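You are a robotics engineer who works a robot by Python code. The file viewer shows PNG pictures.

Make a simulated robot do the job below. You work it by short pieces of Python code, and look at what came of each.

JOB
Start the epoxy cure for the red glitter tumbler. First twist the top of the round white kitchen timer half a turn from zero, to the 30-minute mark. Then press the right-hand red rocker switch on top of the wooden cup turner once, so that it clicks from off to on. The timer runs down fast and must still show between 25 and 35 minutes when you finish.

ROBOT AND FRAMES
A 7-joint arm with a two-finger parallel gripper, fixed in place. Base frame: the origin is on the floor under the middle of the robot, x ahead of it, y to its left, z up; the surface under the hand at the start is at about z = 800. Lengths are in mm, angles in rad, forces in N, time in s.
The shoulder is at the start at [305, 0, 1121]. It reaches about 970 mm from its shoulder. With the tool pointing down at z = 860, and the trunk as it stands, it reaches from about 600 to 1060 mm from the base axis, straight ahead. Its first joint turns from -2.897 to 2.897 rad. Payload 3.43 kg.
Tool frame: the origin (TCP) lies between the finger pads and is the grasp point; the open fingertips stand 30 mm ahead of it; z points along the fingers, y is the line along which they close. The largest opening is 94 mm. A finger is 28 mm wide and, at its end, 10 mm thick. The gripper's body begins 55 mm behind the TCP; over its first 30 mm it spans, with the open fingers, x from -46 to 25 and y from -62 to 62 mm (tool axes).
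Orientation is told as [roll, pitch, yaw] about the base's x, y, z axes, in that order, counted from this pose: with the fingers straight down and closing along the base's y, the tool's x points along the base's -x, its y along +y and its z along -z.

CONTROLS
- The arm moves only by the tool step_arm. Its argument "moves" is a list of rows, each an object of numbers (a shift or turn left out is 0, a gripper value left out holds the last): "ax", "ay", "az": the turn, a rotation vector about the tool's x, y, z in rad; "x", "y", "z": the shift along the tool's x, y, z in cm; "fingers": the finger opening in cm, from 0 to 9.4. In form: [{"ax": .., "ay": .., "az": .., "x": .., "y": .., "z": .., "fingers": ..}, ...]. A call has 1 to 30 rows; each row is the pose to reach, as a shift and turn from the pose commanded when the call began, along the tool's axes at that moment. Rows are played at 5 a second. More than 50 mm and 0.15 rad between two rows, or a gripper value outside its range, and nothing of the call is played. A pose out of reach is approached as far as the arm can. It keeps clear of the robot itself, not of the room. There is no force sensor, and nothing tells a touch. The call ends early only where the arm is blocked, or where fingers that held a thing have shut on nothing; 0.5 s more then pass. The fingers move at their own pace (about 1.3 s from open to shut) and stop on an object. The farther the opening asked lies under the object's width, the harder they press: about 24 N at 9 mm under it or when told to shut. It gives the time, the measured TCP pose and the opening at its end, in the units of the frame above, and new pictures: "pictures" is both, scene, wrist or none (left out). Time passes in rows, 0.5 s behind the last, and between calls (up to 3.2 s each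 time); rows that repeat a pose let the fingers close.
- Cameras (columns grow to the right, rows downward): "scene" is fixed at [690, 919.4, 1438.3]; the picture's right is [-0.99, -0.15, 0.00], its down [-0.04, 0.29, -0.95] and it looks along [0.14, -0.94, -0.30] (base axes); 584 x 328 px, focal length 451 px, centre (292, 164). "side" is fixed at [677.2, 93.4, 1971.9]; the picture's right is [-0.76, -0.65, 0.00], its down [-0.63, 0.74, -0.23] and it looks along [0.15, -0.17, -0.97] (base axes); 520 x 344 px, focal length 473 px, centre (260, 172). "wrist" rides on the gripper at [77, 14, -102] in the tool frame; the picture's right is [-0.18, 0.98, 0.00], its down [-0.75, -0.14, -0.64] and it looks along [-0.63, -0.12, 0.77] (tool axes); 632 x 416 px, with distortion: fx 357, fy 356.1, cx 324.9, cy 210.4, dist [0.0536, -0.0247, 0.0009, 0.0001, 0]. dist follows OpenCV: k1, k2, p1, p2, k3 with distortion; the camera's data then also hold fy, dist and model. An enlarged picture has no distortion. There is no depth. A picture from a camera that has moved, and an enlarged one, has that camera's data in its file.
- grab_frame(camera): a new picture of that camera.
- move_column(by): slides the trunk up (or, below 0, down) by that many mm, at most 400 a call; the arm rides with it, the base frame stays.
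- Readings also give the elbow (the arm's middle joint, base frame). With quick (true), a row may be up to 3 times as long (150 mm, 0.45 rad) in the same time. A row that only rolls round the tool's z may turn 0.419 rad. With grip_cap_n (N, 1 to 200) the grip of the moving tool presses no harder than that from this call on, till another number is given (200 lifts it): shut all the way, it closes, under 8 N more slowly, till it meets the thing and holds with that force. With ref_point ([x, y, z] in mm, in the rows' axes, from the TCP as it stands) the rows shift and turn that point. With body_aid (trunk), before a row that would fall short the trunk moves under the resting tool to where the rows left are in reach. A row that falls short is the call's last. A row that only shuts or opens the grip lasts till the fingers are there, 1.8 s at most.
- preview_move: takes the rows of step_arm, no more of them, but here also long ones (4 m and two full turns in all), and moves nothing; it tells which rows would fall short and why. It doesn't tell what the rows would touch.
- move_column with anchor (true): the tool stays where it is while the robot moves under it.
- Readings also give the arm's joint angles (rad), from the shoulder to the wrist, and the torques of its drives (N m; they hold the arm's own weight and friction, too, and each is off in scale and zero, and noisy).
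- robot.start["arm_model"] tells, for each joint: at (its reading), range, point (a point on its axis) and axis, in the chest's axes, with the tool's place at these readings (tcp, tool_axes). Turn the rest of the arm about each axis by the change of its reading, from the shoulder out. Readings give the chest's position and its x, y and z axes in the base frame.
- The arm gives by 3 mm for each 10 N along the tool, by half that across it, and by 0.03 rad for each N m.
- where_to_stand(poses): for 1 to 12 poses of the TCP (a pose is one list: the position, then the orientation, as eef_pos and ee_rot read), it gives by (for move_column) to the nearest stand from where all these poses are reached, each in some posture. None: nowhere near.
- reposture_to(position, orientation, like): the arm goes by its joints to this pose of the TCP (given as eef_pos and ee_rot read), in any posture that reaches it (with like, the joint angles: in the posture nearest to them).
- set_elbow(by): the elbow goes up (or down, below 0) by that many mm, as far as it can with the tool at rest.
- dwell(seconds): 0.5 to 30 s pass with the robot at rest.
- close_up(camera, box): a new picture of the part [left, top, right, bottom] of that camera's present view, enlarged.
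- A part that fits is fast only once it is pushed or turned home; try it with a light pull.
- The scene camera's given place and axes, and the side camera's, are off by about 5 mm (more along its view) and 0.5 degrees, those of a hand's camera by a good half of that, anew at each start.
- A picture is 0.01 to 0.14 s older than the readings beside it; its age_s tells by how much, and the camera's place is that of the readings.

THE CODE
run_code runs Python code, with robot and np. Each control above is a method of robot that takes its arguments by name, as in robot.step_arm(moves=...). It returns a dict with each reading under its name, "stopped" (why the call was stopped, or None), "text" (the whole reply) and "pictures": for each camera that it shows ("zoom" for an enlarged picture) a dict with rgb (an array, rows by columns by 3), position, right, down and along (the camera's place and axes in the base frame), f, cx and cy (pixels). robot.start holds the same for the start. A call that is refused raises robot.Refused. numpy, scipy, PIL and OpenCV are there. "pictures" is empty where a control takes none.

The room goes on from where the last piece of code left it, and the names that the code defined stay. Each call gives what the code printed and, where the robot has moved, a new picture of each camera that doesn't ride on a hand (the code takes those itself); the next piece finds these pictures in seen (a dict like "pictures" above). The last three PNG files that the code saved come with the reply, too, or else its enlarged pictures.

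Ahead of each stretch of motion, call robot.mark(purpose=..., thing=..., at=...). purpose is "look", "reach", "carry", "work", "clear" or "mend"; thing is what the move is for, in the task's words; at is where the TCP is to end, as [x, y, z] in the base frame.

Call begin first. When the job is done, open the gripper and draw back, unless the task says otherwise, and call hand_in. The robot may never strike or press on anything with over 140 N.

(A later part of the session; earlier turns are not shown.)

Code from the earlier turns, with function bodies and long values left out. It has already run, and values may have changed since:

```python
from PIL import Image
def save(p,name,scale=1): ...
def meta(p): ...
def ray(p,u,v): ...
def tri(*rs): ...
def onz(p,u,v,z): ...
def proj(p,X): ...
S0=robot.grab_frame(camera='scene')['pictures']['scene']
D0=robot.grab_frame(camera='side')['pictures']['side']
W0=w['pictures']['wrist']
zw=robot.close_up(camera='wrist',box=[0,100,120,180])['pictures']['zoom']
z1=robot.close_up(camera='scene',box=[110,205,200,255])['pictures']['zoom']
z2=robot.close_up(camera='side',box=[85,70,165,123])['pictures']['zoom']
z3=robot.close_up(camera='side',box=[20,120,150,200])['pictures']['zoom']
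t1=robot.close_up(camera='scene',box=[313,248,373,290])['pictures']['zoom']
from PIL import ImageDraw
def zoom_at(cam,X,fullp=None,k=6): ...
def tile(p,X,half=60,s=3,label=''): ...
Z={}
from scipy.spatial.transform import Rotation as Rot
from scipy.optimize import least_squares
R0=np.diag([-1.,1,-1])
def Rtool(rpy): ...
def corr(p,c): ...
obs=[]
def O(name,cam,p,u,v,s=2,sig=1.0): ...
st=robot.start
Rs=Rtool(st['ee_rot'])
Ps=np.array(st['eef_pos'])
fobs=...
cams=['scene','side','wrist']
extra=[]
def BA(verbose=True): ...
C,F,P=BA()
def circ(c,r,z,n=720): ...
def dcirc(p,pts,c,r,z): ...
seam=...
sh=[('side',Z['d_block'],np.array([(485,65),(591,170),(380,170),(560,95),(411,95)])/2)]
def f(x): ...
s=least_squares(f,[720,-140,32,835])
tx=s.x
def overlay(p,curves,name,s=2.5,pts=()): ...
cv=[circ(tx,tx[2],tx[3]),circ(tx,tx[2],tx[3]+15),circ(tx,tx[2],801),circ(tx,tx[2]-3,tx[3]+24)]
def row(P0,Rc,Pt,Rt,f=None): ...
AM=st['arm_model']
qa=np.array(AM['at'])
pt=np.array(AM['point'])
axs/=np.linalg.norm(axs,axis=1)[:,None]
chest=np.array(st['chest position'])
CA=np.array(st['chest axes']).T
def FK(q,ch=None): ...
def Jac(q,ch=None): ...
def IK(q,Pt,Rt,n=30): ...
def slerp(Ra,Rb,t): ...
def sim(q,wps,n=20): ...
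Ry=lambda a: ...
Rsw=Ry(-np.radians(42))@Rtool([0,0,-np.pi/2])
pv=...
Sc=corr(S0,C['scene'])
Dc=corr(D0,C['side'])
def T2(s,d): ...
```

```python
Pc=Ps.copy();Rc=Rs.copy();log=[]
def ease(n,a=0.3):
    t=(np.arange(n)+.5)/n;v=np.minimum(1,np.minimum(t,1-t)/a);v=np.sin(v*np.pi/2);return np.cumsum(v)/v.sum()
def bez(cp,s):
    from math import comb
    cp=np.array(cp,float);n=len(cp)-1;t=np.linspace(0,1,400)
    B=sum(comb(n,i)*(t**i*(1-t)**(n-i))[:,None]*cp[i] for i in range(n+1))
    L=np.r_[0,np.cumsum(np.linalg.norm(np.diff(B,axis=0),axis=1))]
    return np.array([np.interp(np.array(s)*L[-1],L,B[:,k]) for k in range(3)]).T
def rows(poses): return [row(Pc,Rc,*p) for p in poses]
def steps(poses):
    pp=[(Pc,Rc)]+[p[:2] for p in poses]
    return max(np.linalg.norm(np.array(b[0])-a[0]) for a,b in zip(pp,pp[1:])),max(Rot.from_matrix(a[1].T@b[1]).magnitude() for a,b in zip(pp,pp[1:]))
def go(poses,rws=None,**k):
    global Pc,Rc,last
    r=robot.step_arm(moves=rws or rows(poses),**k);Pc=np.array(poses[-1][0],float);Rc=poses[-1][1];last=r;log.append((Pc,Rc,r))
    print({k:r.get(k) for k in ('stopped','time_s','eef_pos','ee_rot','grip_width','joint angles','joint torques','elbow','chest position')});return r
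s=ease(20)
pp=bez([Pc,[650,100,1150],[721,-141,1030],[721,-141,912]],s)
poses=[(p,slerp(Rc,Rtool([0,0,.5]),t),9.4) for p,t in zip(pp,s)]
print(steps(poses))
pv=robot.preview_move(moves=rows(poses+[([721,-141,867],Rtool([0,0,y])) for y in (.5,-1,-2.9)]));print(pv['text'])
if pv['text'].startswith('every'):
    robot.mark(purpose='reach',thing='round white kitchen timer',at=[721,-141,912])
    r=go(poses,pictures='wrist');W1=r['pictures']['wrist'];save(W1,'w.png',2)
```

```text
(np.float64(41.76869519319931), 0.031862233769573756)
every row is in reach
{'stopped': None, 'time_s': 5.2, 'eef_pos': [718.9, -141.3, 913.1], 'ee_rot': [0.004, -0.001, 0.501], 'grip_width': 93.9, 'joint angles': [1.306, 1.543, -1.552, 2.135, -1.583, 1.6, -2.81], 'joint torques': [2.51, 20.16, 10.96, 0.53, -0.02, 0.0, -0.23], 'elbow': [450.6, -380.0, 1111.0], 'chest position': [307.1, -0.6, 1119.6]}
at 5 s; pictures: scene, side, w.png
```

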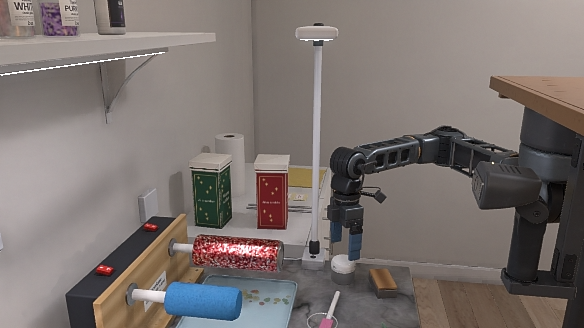

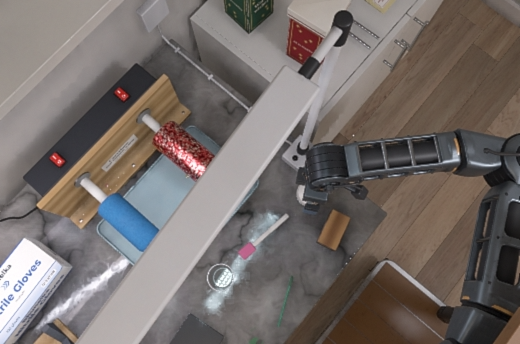

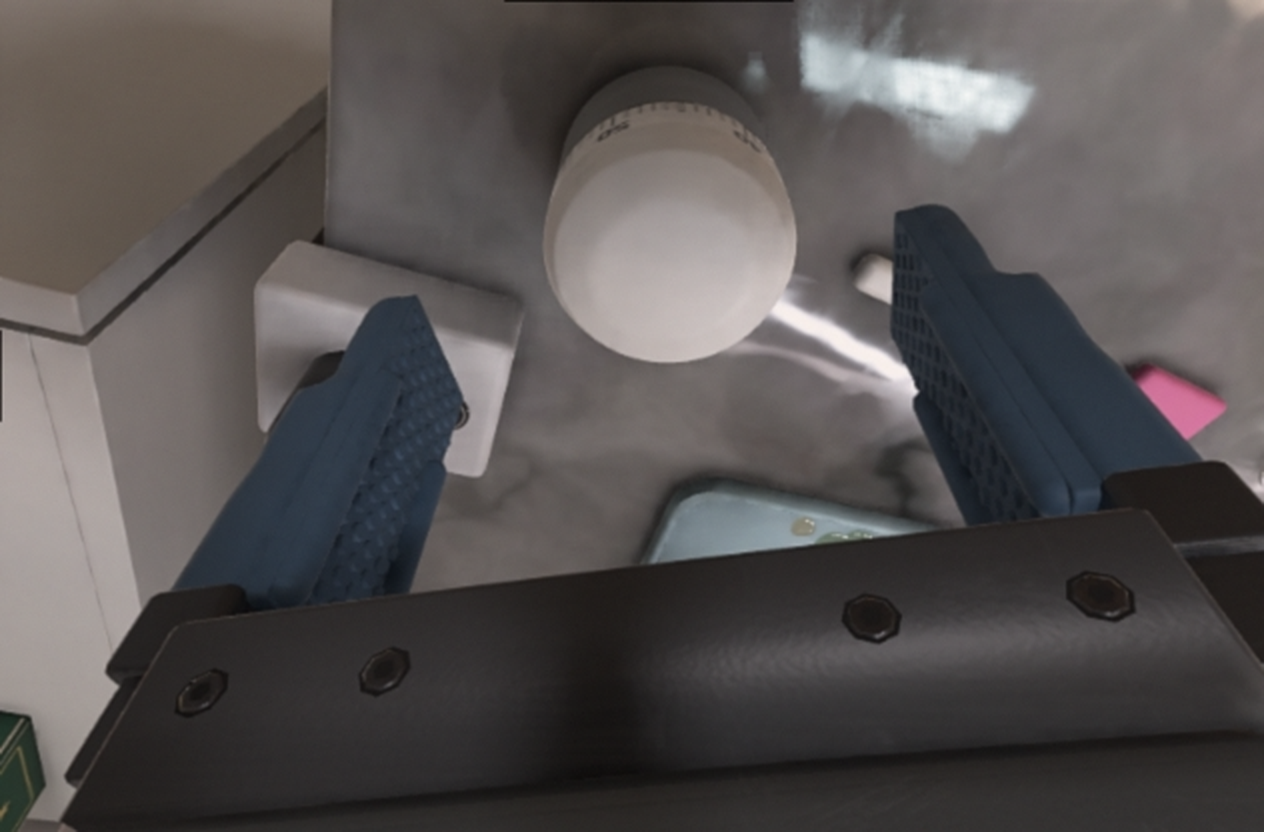

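```python
g=robot.grab_frame(camera='wrist');W1=g['pictures']['wrist'];print(g['text'],meta(W1),meta(r['pictures']['wrist']))
Z['w1_t']=robot.close_up(camera='wrist',box=[210,25,460,190])['pictures']['zoom']
Z['w1_d']=robot.close_up(camera='wrist',box=[350,225,455,295])['pictures']['zoom']
Z['w1_n']=robot.close_up(camera='wrist',box=[280,25,390,97])['pictures']['zoom']
Z['s1_f']=robot.close_up(camera='scene',box=[295,225,395,281])['pictures']['zoom']
save(Z['w1_d'],'w1_d.png',2)
overlay(corr(Z['w1_t'],C['wrist']),cv,'a.png',2)
save(Z['w1_n'],'b.png',2)
P1=np.array(r['eef_pos']);R1=Rtool(r['ee_rot'])
fp=[P1+R1@np.array([sx*F[0],sy*(F[1]+o*F[3]),F[2]]) for sx in (1,-1) for sy in (1,-1) for o in (0,1)]
overlay(corr(Z['s1_f'],C['scene']),[],'w.png',2.5,pts=fp)
```

```text
taken {'position': array([ 645. , -166.4, 1014.7]), 'right': array([-0.3079,  0.9515,  0.0045]), 'down': array([0.7308, 0.2334, 0.6414]), 'along': array([ 0.6092,  0.2008, -0.7671]), 'f': 357.0, 'cx': 324.9, 'cy': 210.4, 'fy': 356.1, 'dist': array([ 0.0536, -0.0247,  0.0009,  0.0001,  0.    ]), 'model': 'radial', 'age_s': 0.073} {'position': array([ 645. , -166.4, 1014.7]), 'right': array([-0.3079,  0.9515,  0.0045]), 'down': array([0.7308, 0.2334, 0.6414]), 'along': array([ 0.6092,  0.2008, -0.7671]), 'f': 357.0, 'cx': 324.9, 'cy': 210.4, 'fy': 356.1, 'dist': array([ 0.0536, -0.0247,  0.0009,  0.0001,  0.    ]), 'model': 'radial', 'age_s': 0.073}
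at 5 s; pictures: a.png, b.png, w.png
```

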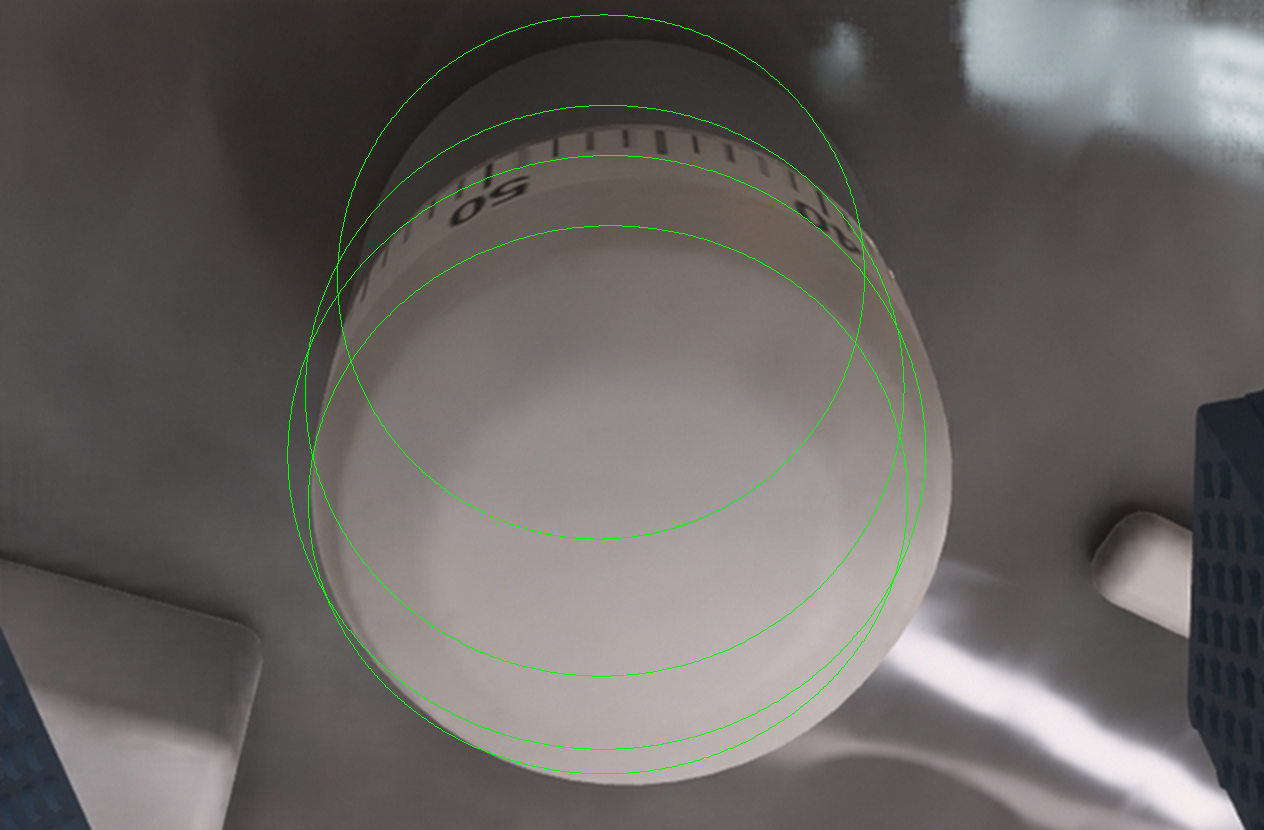

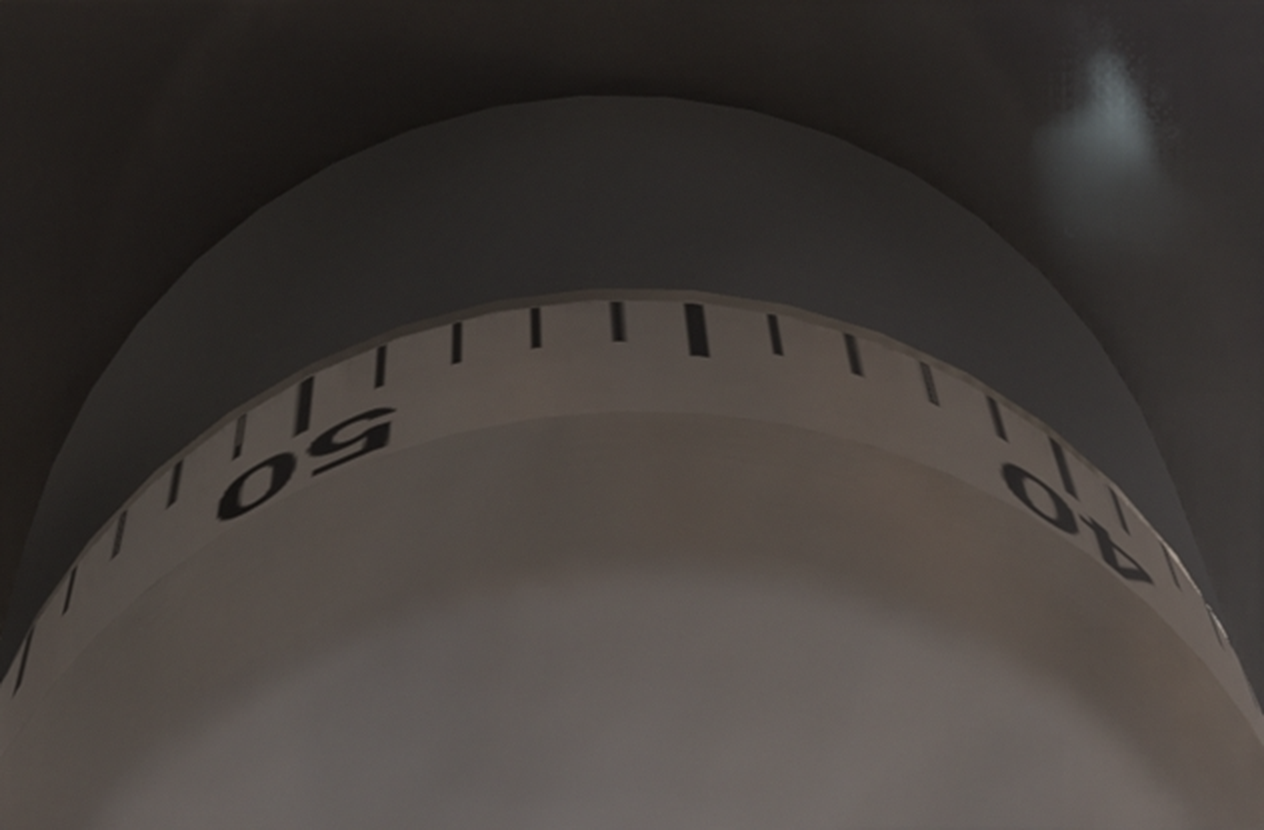

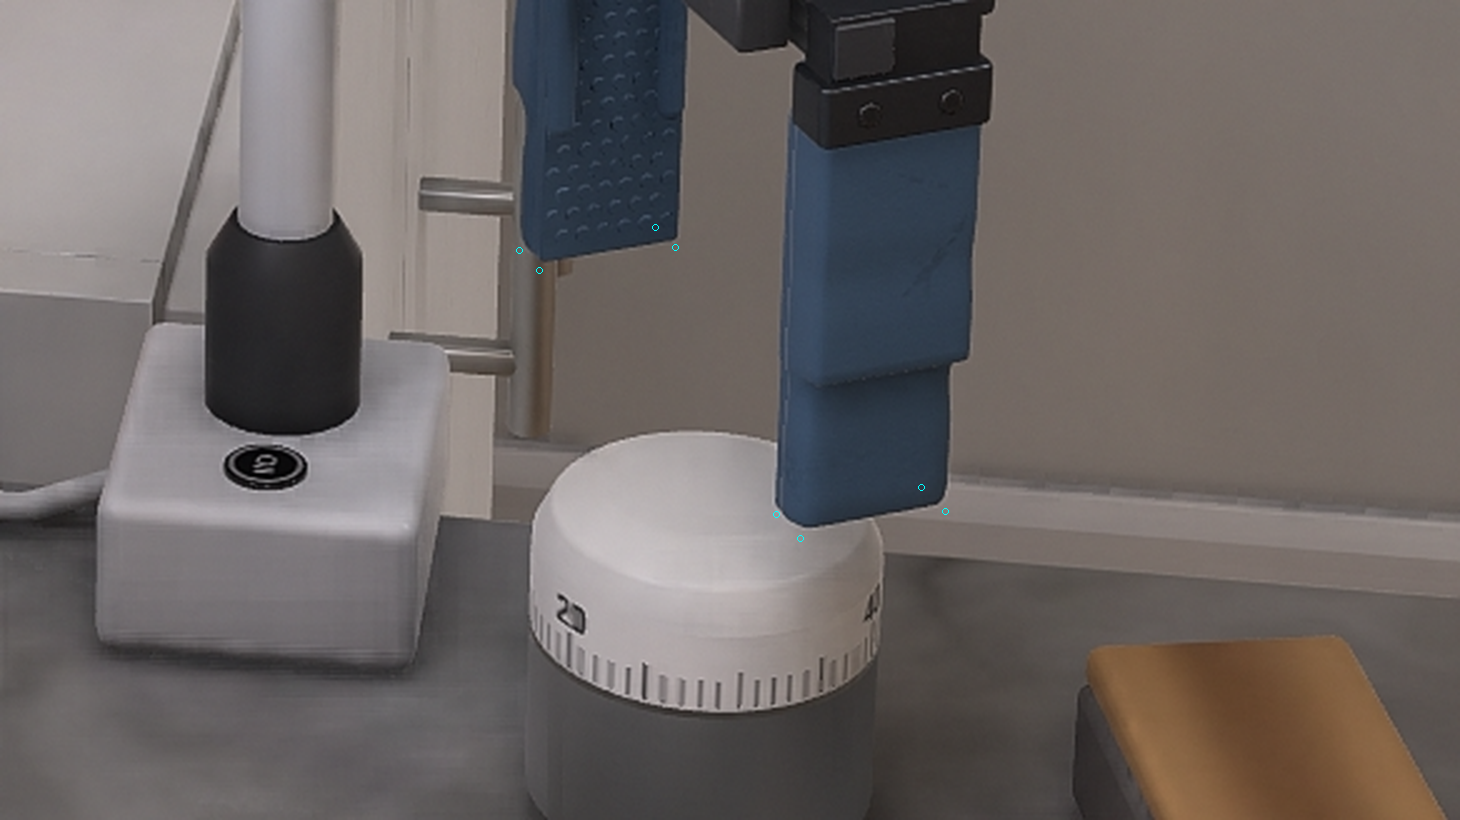

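View /workdir/runs/start0/w1_d.png

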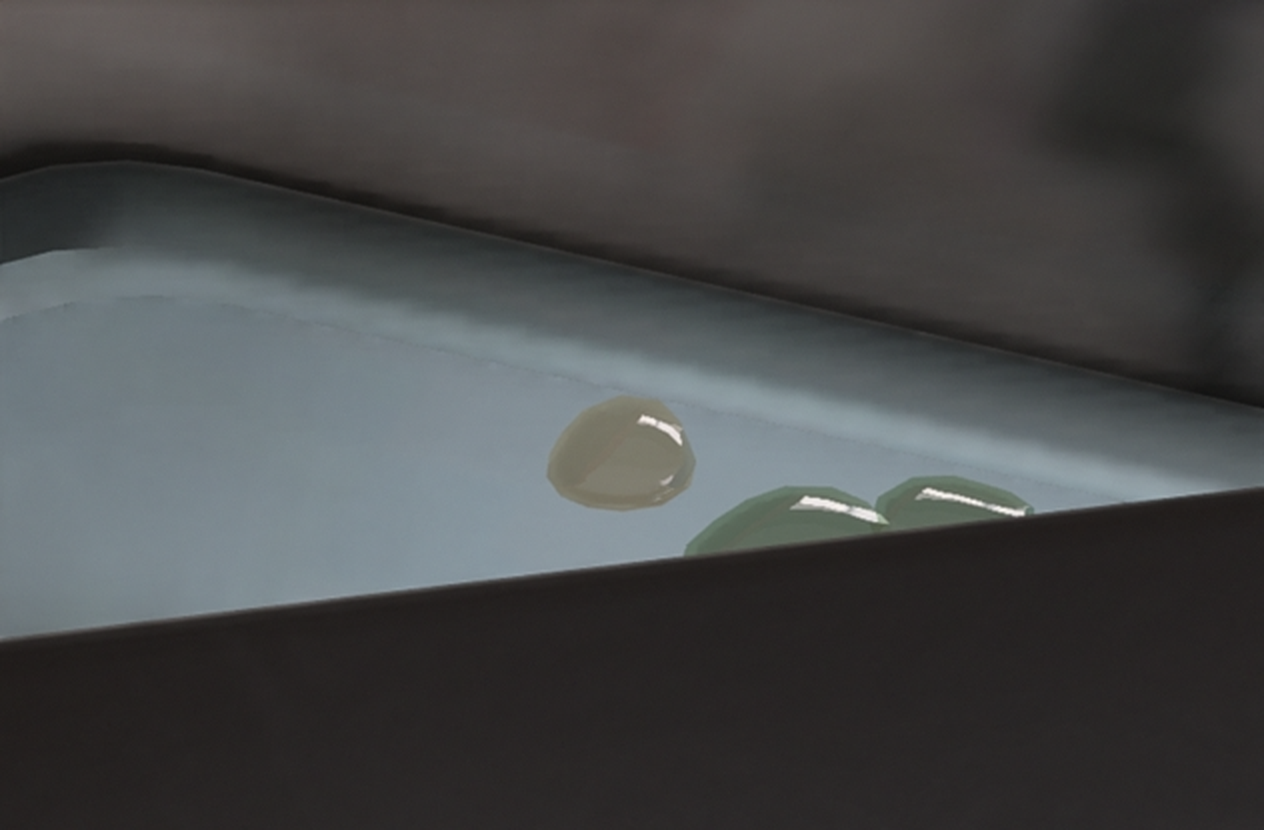

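```python
O('dr1','wrist',Z['w1_d'],622,454,sig=3)
O('t40','wrist',Z['w1_n'],1072,495,sig=2);O('t40','wrist',Z['w_block'],277,585,sig=1.5);O('t40','scene',t1,958,385,2.5,sig=1.5)
fobs+=[((-1,-1,0),'scene',Z['s1_f'],539/2.5,263/2.5,P1,R1),((1,-1,0),'scene',Z['s1_f'],678/2.5,239/2.5,P1,R1),((1,1,1),'scene',Z['s1_f'],946/2.5,503/2.5,P1,R1)]
poseinfo=[(np.array(W0['position']),Ps),(np.array(W1['position']),P1)]
cobs=[(c,p,pts,'seam') for c,p,pts in seam]+[(c,p,pts,'sh') for c,p,pts in sh]
cobs+=[('wrist',Z['w1_n'],np.array([(640,289),(440,318),(240,408),(880,332),(1060,432)])/2,'seam'),
       ('wrist',Z['w1_n'],np.array([(640,411),(440,438),(860,447)])/2,'sh'),
       ('wrist',Z['w1_t'],np.array([(952,475),(311,480),(930,590),(325,590)])/2,'sh'),
       ('scene',t1,np.array([(502,275),(974,290),(760,402)])/2.5,'sh')]
def BA(verbose=True):
    names=sorted({o[0] for o in obs});npz=len(poseinfo);k=27+6*npz
    X0=[tri(*[ray(o[2],o[3],o[4]) for o in obs if o[0]==n])[0] for n in names]
    sc=np.array([1,1,1,.001,.001,.001])
    def unpack(x): return {c:x[6*i:6*i+6]*sc for i,c in enumerate(cams)},x[18:22],x[22:27],x[27:k].reshape(-1,6)*sc,{n:x[k+3*i:k+3+3*i] for i,n in enumerate(names)}
    def cam(c,p,C,E):
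        q=corr(p,C[c])
        if c=='wrist':
            i=int(np.argmin([np.linalg.norm(a-p['position']) for a,b in poseinfo]));R=Rot.from_rotvec(E[i][3:]).as_matrix();o=poseinfo[i][1]
            q['position']=o+E[i][:3]+R@(q['position']-o)
            for a in ('right','down','along'):q[a]=R@q[a]
        return q
    def res(x):
        C,F,T,E,P=unpack(x);r=[]
        for n,c,p,u,v,s in obs: r+=list((proj(cam(c,p,C,E),P[n])-[u,v])/s)
        for (sx,sy,o),c,p,u,v,Pp,Rp in fobs:
            d=Rp@np.array([sx*F[0],sy*(F[1]+o*F[3]),F[2]])
            if c!='wrist':
                i=int(np.argmin([np.linalg.norm(b-Pp) for a,b in poseinfo]));d=E[i][:3]+Rot.from_rotvec(E[i][3:]).apply(d)
            r+=list((proj(corr(p,C[c]),Pp+d)-[u,v])/(3 if c=='wrist' else 1.5))
        for c,p,pts,kind in cobs: r+=list(np.array(dcirc(cam(c,p,C,E),pts,T[:2],T[2],T[3] if kind=='seam' else T[4]))/1.5)
        r+=list((F-[14,47.5,30,8])/[.7,.7,.5,2])
        for c in cams: r+=list(C[c]/(np.array([4,4,7,.007,.007,.007])*(.55 if c=='wrist' else 1)))
        r+=list((E/np.array([.5,.5,.5,.002,.002,.002])).ravel())
        r+=[(P['RO'][2]-P['LO'][2])/.3,(P['sc1'][2]-P['sc2'][2])/.3,(P['t25'][2]-P['t35'][2])/.2,(P['t40'][2]-P['t35'][2])/.2,(P['Rb1'][2]-P['Rb3'][2])/.3]
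        return np.array(r)
    s=least_squares(res,np.r_[np.zeros(18),[14,47.5,30,8],[722,-139,31,834,849],np.zeros(6*npz),np.ravel(X0)],max_nfev=25)
    C,F,T,E,P=unpack(s.x);sd=np.sqrt(np.diag(np.linalg.inv(s.jac.T@s.jac)))
    print('cost',2*s.cost,len(s.fun)-len(s.x),'F',F.round(2),'T',T.round(1),sd[22:27].round(1));print(E.round(4))
    for c in cams: print(c,C[c][:3].round(1),np.degrees(C[c][3:]).round(2))
    for i,n in enumerate(names): print(n,P[n].round(1),sd[k+3*i:k+3+3*i].round(1))
    print('big',[(i,s.fun[i].round(1)) for i in range(len(s.fun)) if abs(s.fun[i])>2],len(obs),len(fobs))
    return C,F,T,E,P
C,F,T,E,P=BA()
for n in ('t25','t30','t35','t40'): print(n,np.degrees(np.arctan2(P[n][1]-T[1],P[n][0]-T[0])))
a=corr(z1,C['scene']);b=corr(z2,C['side'])
print('rocker corners',[tri(ray(a,u/2,v/2),ray(b,x/2,y/2))[0].round(1) for u,v,x,y in [(481,241,448,228),(439,279,383,292),(580,310,503,394),(616,273,565,333)]])
print(FK(r['joint angles'],np.array(r['chest position']))[0],r['chest axes'])
```

```text
cost 39.106581052034606 76 F [13.88 47.99 30.04  7.54] T [ 721.6 -137.8   31.5  835.6  851.2] [0.6 0.5 0.2 0.8 0.8]
[[ 0.0539  0.1141 -0.1299  0.0003 -0.0009  0.0005]
 [-0.0898 -0.0797  0.069  -0.0005  0.0005  0.0004]]
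scene [-2.3 -4.6  6.1] [ 0.09 -0.26 -0.05]
side [-0.1  0.8 -0.8] [-0.35 -0.18 -0.04]
wrist [-2.  -0.7 -0.3] [-0.06 -0.    0.03]
LI [1187.3  188.6  981.1] [1.8 1.5 1.9]
LO [1173.1  188.4  978.6] [1.7 1.4 1.8]
RI [1186.8  -11.4  980.8] [1.5 1.5 1.8]
RO [1172.4  -11.3  978.5] [1.5 1.4 1.7]
Rb1 [1163.    -0.1  970.4] [1.5 1.5 1.8]
Rb2 [1162.8  -23.3  970.6] [1.5 1.5 1.8]
Rb3 [1198.4   -0.1  970.3] [1.6 1.5 1.8]
blk [ 653.1 -146.4  830.2] [0.9 1.6 1.9]
btn [ 805.4 -186.   833.2] [0.7 0.9 1.1]
dr1 [848.9 -31.2 804.4] [0.8 0.8 1. ]
dr2 [849.2  -5.4 803.7] [0.9 1.1 1.4]
lab [1131.    33.5  850.1] [2.  1.3 2.5]
sc1 [1106.6   88.6  814.8] [2.1 1.3 2.7]
sc2 [1107.1  274.   814.8] [2.4 1.1 2.8]
t25 [ 730.6 -108.3  842.6] [0.6 0.8 0.9]
t30 [ 713.9 -107.8  842.6] [0.6 1.2 1.1]
t35 [ 700.1 -115.3  842.6] [0.6 0.8 0.9]
t40 [ 691.9 -128.6  842.5] [0.6 0.6 0.9]
big [] 40 9
t25 73.12919043258152
t30 104.4168318288267
t35 133.69822201546913
t40 162.76623316372178
rocker corners [array([1192.6,  -19.6,  981.7]), array([1193.2,   -3.9,  981.1]), array([1166.4,   -4.3,  976.6]), array([1166.1,  -19.3,  977.1])]
[ 718.53089299 -142.73255406  915.93764935] [[1.0, 0.0, -0.0014], [0.0, 1.0, 0.0005], [0.0014, -0.0005, 1.0]]
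at 5 s; pictures: none, as the robot has not moved
```

```python
def rows(poses):
    out=[];prev=np.zeros(3)
    for p in poses:
        r=row(Pc,Rc,*p);a=np.array([r['ax'],r['ay'],r['az']]);n=np.linalg.norm(a)
        if n>1e-6:
            b=a*(n-2*np.pi)/n
            if np.linalg.norm(b-prev)<np.linalg.norm(a-prev):a=b
        r['ax'],r['ay'],r['az']=map(float,a);prev=a;out.append(r)
    return out
Sc=corr(S0,C['scene']);Dc=corr(D0,C['side'])
def ony(p,u,v,y):
    o,d=ray(p,u,v);return o+d*(y-o[1])/d[1]
print('tumbler top',ony(Sc,700/2.5,600/2.5,-25),ony(Sc,495/2.5,588/2.5,-25))
print('outlet',T2((388,471),(412,0)),T2((365,553),(372,80)))
EDGE=np.array([-14,0,30.])
def Rpress(t): return Ry(-np.radians(t))@Rtool([0,0,-np.pi])
G=np.array([T[0],T[1],867.])
def transit(Pa,Ra,tilt,n=17):
    Rp=Rpress(tilt);Pe=np.array([1145,-11.4,1016])-Rp@EDGE
    s=ease(n,.28);pp=bez([Pa,Pa+[0,0,170],[730,-10,1060],[900,0,1075],Pe],s)
    u=np.clip((s-.12)/.8,0,1);u=u*u*(3-2*u)
    return [(p,slerp(Ra,Rp,t)) for p,t in zip(pp,u)]
sho=np.array([305.4,-1,1121])
def clear(Pt,Rt):
    w=Pt-205*Rt[:,2];d=w-sho;L=np.linalg.norm(d);d/=L;a=(404**2-359**2+L*L)/(2*L);h=np.sqrt(max(404**2-a*a,0))
    e1=np.cross(d,[0,0,1]);e1/=np.linalg.norm(e1);e=sho+a*d+h*e1
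    ts=np.linspace(0,1,50)[:,None];seg=e+ts*(w-e)
    return w.round(),e.round(),round(L),np.linalg.norm(seg[:,:2]-[805,-218],axis=1).min().round()
Ra=Rtool([0,0,.5-3.25])
for tilt in (36,38,40,42,45):
    tr=transit(G,Ra,tilt);Rp=Rpress(tilt)
    allp=[(G,Rtool([0,0,y])) for y in (.5,-1,-2,.5-3.25)]+tr+[(np.array(x)-Rp@EDGE,Rp) for x in ([1188,-11.4,995],[1188,-11.4,973])]
    print(tilt,robot.preview_move(moves=rows(allp))['text'],clear(*allp[-1]))
for p,R in transit(G,Ra,42): print(p.round(),(p+R@EDGE).round(),clear(p,R))
```

```text
tumbler top [867.2562577  -25.         959.35669092] [1067.52834037  -25.          956.70006231]
outlet (array([1271.21224255, -245.51215805,  982.25747263]), [5.437014718321119, 5.437014718321276]) (array([1280.0726227 , -180.78994896,  908.14803958]), [1.2560541761622515, 1.2560541761626676])
36 every row is in reach (array([1061.,  -11., 1171.]), array([ 705.,  -52., 1148.]), 758, np.float64(176.0))
38 every row is in reach (array([1054.,  -11., 1167.]), array([ 702.,  -75., 1145.]), 750, np.float64(159.0))
40 every row is in reach (array([1048.,  -11., 1162.]), array([ 698.,  -92., 1143.]), 743, np.float64(147.0))
42 every row is in reach (array([1041.,  -11., 1157.]), array([ 695., -106., 1140.]), 737, np.float64(137.0))
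45 every row is in reach (array([1032.,  -11., 1149.]), array([ 691., -122., 1136.]), 727, np.float64(126.0))
[ 722. -138.  874.] [ 709. -143.  844.] (array([ 722., -138., 1079.]), array([ 454., -376., 1096.]), 440, np.float64(116.0))
[ 722. -137.  894.] [ 709. -142.  864.] (array([ 722., -137., 1099.]), array([ 455., -376., 1108.]), 438, np.float64(116.0))
[ 723. -131.  925.] [ 710. -137.  895.] (array([ 723., -131., 1130.]), array([ 459., -375., 1126.]), 437, np.float64(119.0))
[ 726. -119.  962.] [ 714. -124.  932.] (array([ 725., -119., 1167.]), array([ 468., -370., 1148.]), 438, np.float64(127.0))
[737. -98. 998.] [ 725. -103.  967.] (array([ 727., -100., 1203.]), array([ 483., -361., 1169.]), 441, np.float64(137.0))
[ 758.  -74. 1025.] [748. -78. 994.] (array([ 735.,  -77., 1229.]), array([ 503., -348., 1184.]), 450, np.float64(145.0))
[ 789.  -51. 1043.] [ 782.  -54. 1011.] (array([ 750.,  -57., 1244.]), array([ 526., -332., 1192.]), 465, np.float64(145.0))
[ 827.  -34. 1053.] [ 823.  -36. 1020.] (array([ 769.,  -41., 1249.]), array([ 546., -317., 1195.]), 482, np.float64(139.0))
[ 868.  -22. 1058.] [ 867.  -24. 1025.] (array([ 790.,  -30., 1248.]), array([ 564., -303., 1193.]), 502, np.float64(132.0))
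[ 910.  -15. 1060.] [ 912.  -16. 1027.] (array([ 814.,  -22., 1241.]), array([ 580., -289., 1189.]), 523, np.float64(123.0))
[ 953.  -11. 1060.] [ 957.  -11. 1028.] (array([ 840.,  -16., 1232.]), array([ 596., -275., 1183.]), 546, np.float64(113.0))
[ 995.   -9. 1059.] [1002.   -9. 1027.] (array([ 870.,  -12., 1222.]), array([ 613., -257., 1177.]), 574, np.float64(104.0))
[1038.   -8. 1057.] [1047.   -8. 1025.] (array([ 904.,   -9., 1212.]), array([ 630., -237., 1171.]), 606, np.float64(97.0))
[1077.   -9. 1054.] [1087.   -9. 1022.] (array([ 940.,   -9., 1206.]), array([ 647., -212., 1167.]), 640, np.float64(95.0))
[1108.  -10. 1051.] [1118.  -10. 1019.] (array([ 971.,  -10., 1203.]), array([ 661., -187., 1165.]), 671, np.float64(98.0))
[1128.  -11. 1048.] [1138.  -11. 1017.] (array([ 991.,  -11., 1201.]), array([ 671., -168., 1164.]), 690, np.float64(104.0))
[1135.  -11. 1048.] [1145.  -11. 1016.] (array([ 998.,  -11., 1200.]), array([ 674., -161., 1163.]), 697, np.float64(107.0))
at 5 s; pictures: scene, side
```

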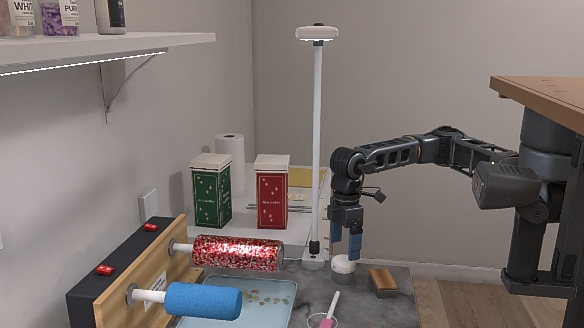

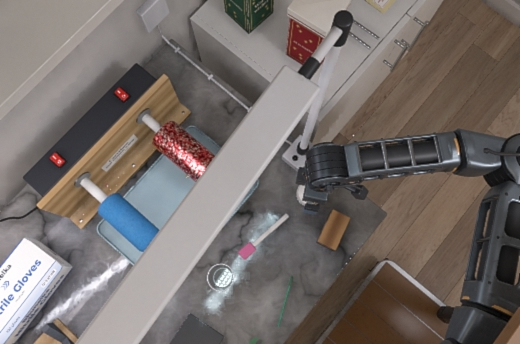

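```python
tb0=robot.close_up(camera='scene',box=[318,250,368,288])['pictures']['zoom']
Pc=P1.copy();Rc=slerp(Rc,R1,.7)
G=np.array([721.6,-137.8,869.5]);Rg=Rtool([0,0,.5])
s=ease(6,.4);pp=bez([Pc,[G[0],G[1],900],G],s)
poses=[(p,slerp(Rc,Rg,t),9.4-1.6*t) for p,t in zip(pp,s)]+[(G,Rg,5.3)]
robot.mark(purpose='reach',thing='top of the round white kitchen timer',at=G.tolist())
r=go(poses,pictures='wrist');save(r['pictures']['wrist'],'w.png',2)
tb1=robot.close_up(camera='scene',box=[318,250,368,288])['pictures']['zoom'];save(tb1,'a.png',2.5);save(tb0,'b.png',2.5)
```

```text
{'stopped': None, 'time_s': 8.2, 'eef_pos': [722.1, -137.2, 868.8], 'ee_rot': [0.001, 0.002, 0.498], 'grip_width': 61.0, 'joint angles': [1.293, 1.492, -1.641, 2.124, -1.674, 1.555, -2.805], 'joint torques': [2.93, 19.67, 11.1, 1.56, -0.1, -0.19, -0.18], 'elbow': [456.3, -373.9, 1084.6], 'chest position': [307.1, -0.6, 1119.5]}
at 8 s; pictures: scene, side, w.png, a.png, b.png
```

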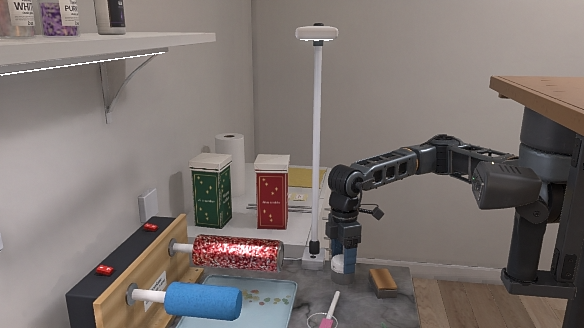

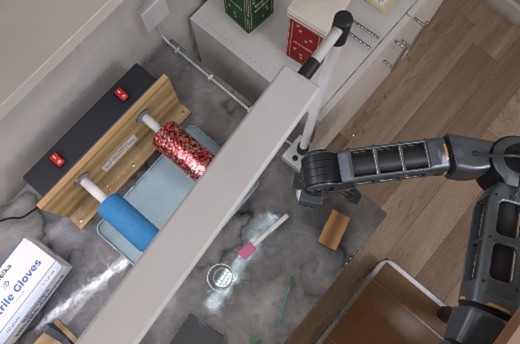

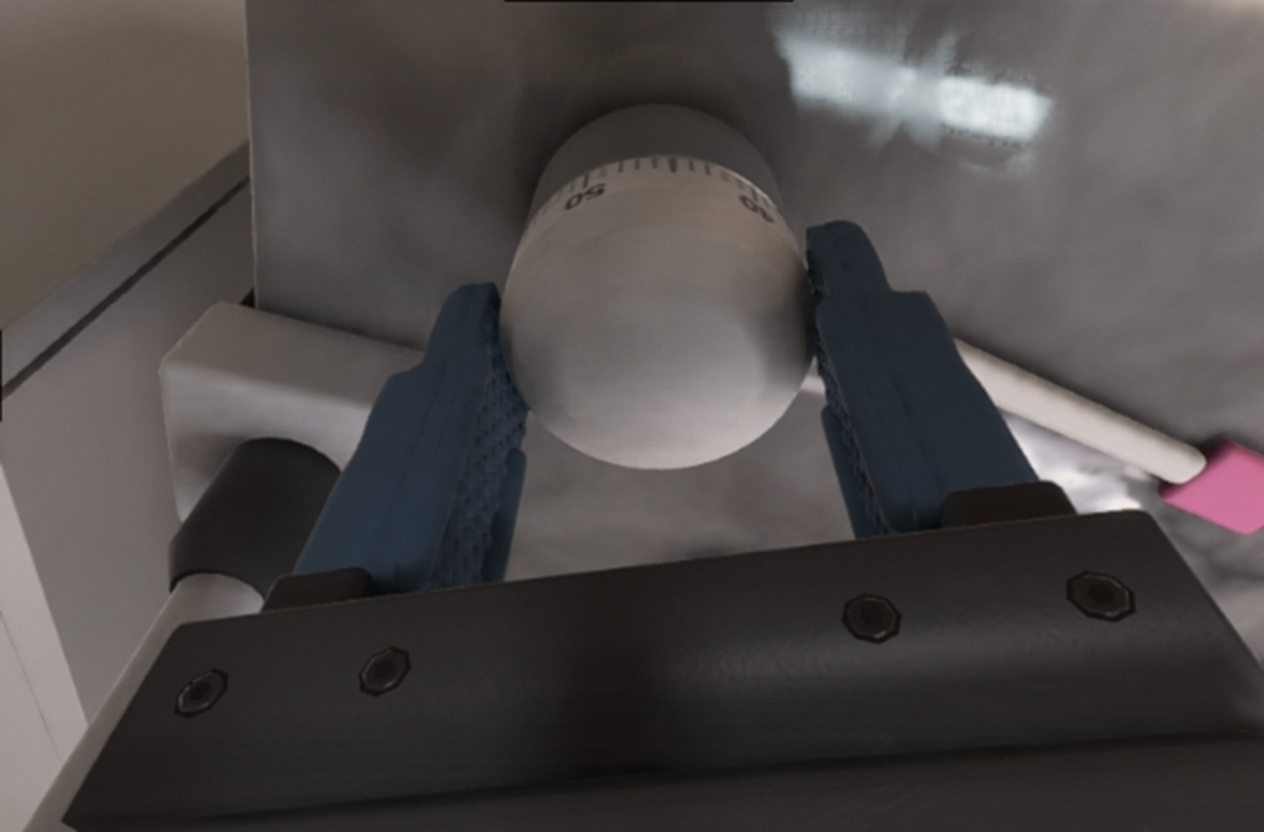

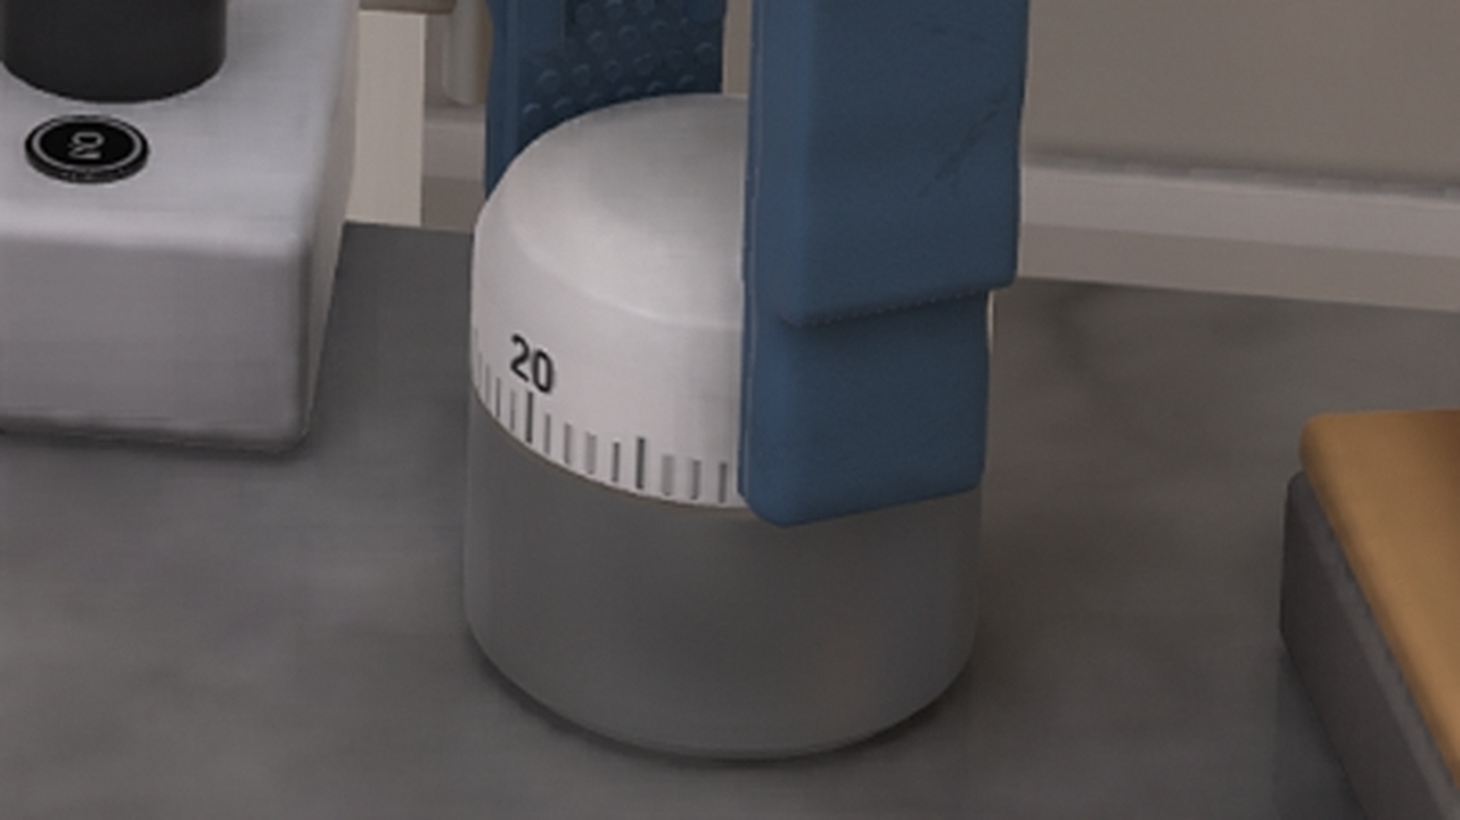

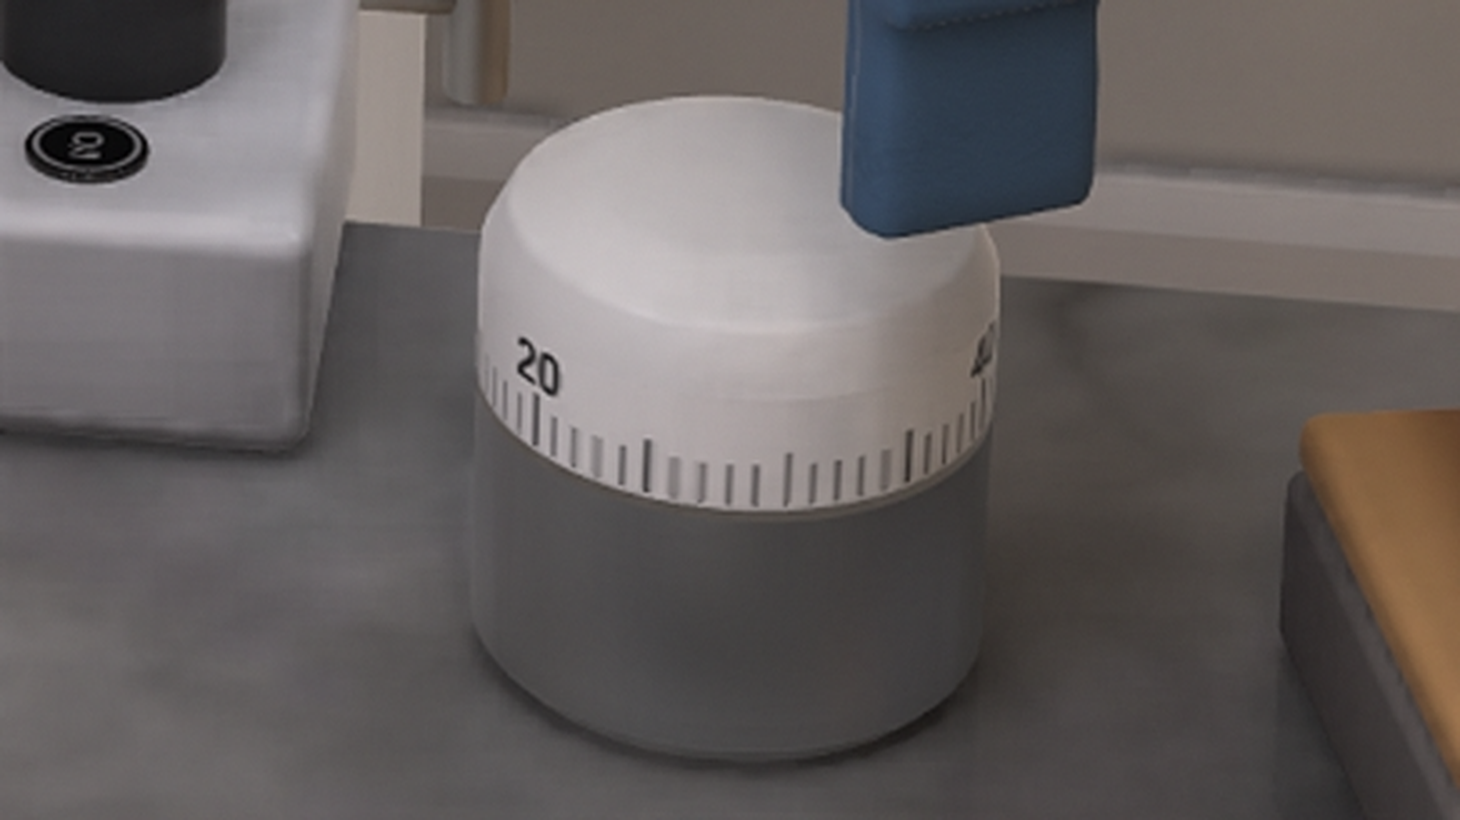

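```python
import cv2
def avg(cam,box,n=4):
    ps=[robot.close_up(camera=cam,box=box)['pictures']['zoom'] for _ in range(n)];p=dict(ps[0]);p['rgb']=np.mean([q['rgb'].astype(float) for q in ps],0);return p
def enh(p,name,s=2.5,g=12):
    x=p['rgb'].astype(np.float32).mean(2);y=cv2.GaussianBlur(x,(0,0),1)-cv2.GaussianBlur(x,(0,0),8)
    Image.fromarray(np.clip(128+g*y,0,255).astype(np.uint8)).resize((int(x.shape[1]*s),int(x.shape[0]*s)),Image.BICUBIC).save(name)
sb1=avg('scene',[318,250,368,288]);enh(sb1,'a.png')
wb1=avg('wrist',[260,40,400,132]);enh(wb1,'b.png',2);save(wb1,'w.png',2);rg=r
```

```text
at 8 s; pictures: a.png, b.png, w.png
```

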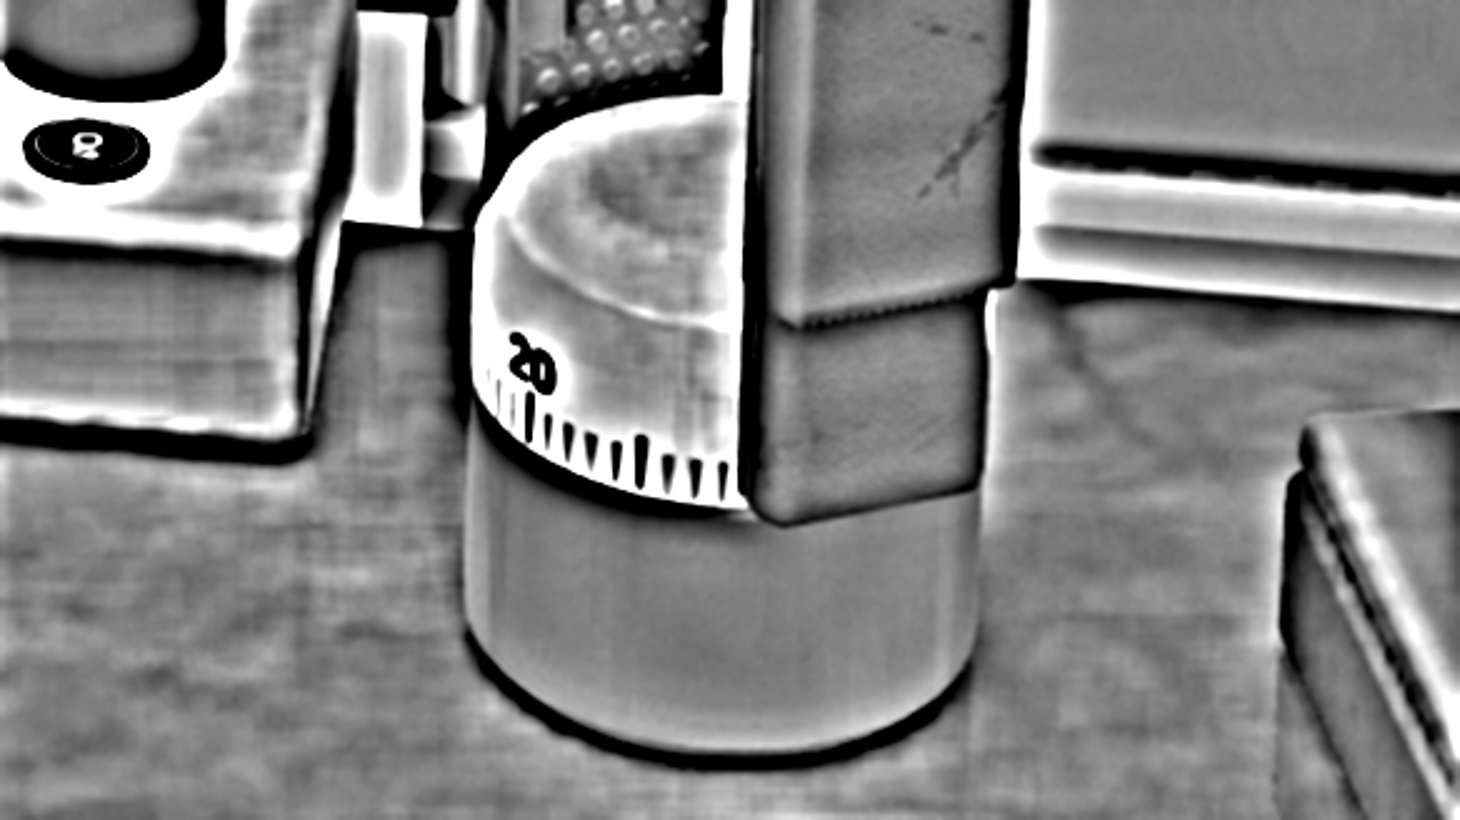

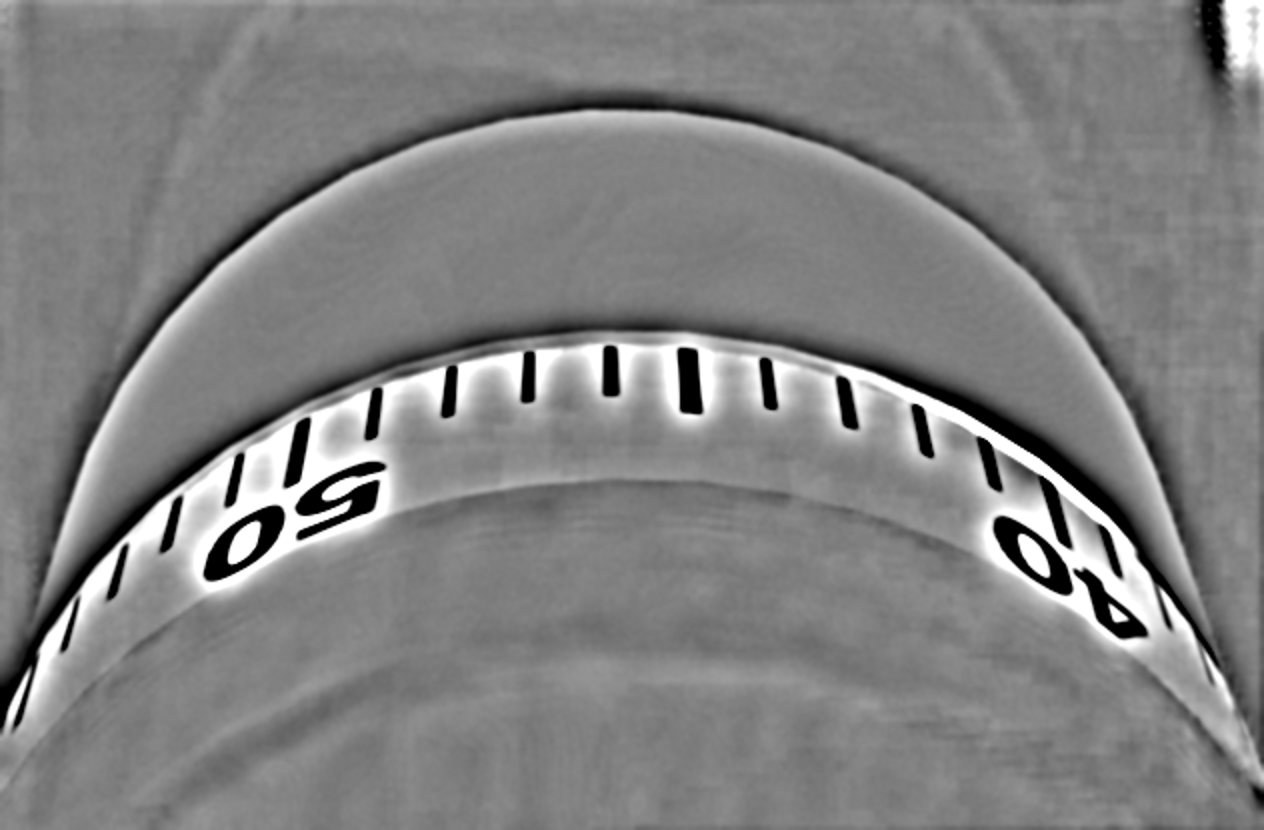

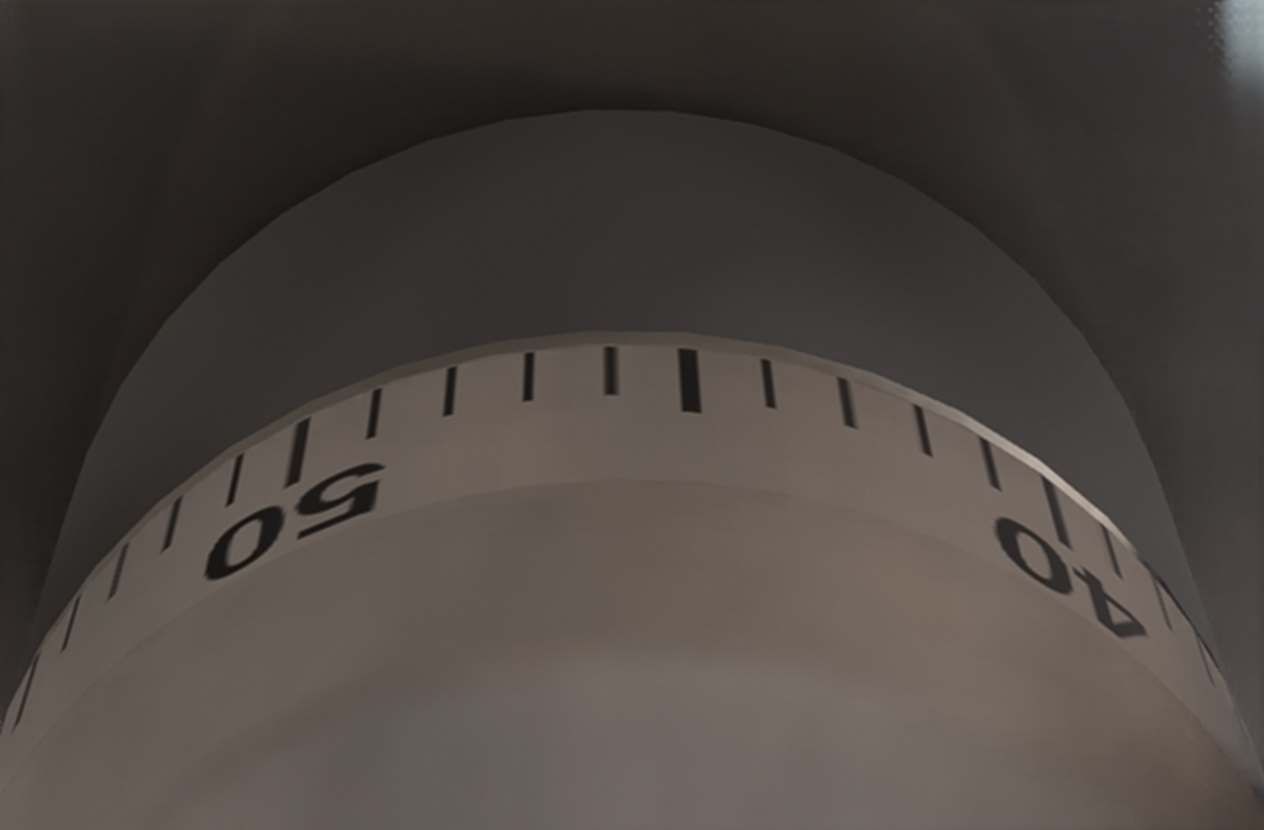

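```python
TW=3.25;s=ease(18,.25)
rws=[dict(z=.25,fingers=5.3)]+[dict(z=.25,az=float(TW*t),fingers=5.3) for t in s]
print(np.diff(np.r_[0,s*TW]).max())
Gd=G-[0,0,2.5]
robot.mark(purpose='work',thing='top of the round white kitchen timer',at=Gd.tolist())
r=go([(Gd,Rtool([0,0,.5-TW]))],rws=rws,pictures='wrist');save(r['pictures']['wrist'],'w.png',2);rt=r
sb2=avg('scene',[318,250,368,288],1);save(sb2,'a.png',2.5)
wb2=avg('wrist',[260,40,400,132],1);save(wb2,'b.png',2)
```

```text
0.22020804535932825
{'stopped': None, 'time_s': 12.3, 'eef_pos': [722.4, -137.3, 868.7], 'ee_rot': [0.0, 0.003, -2.749], 'grip_width': 61.0, 'joint angles': [1.297, 1.354, -1.55, 2.124, -1.747, 1.7, 0.421], 'joint torques': [2.38, 17.45, 9.21, 1.89, 0.05, -0.14, -0.23], 'elbow': [447.9, -364.9, 1035.7], 'chest position': [305.8, -0.7, 1120.3]}
at 12 s; pictures: scene, side, w.png, a.png, b.png
```

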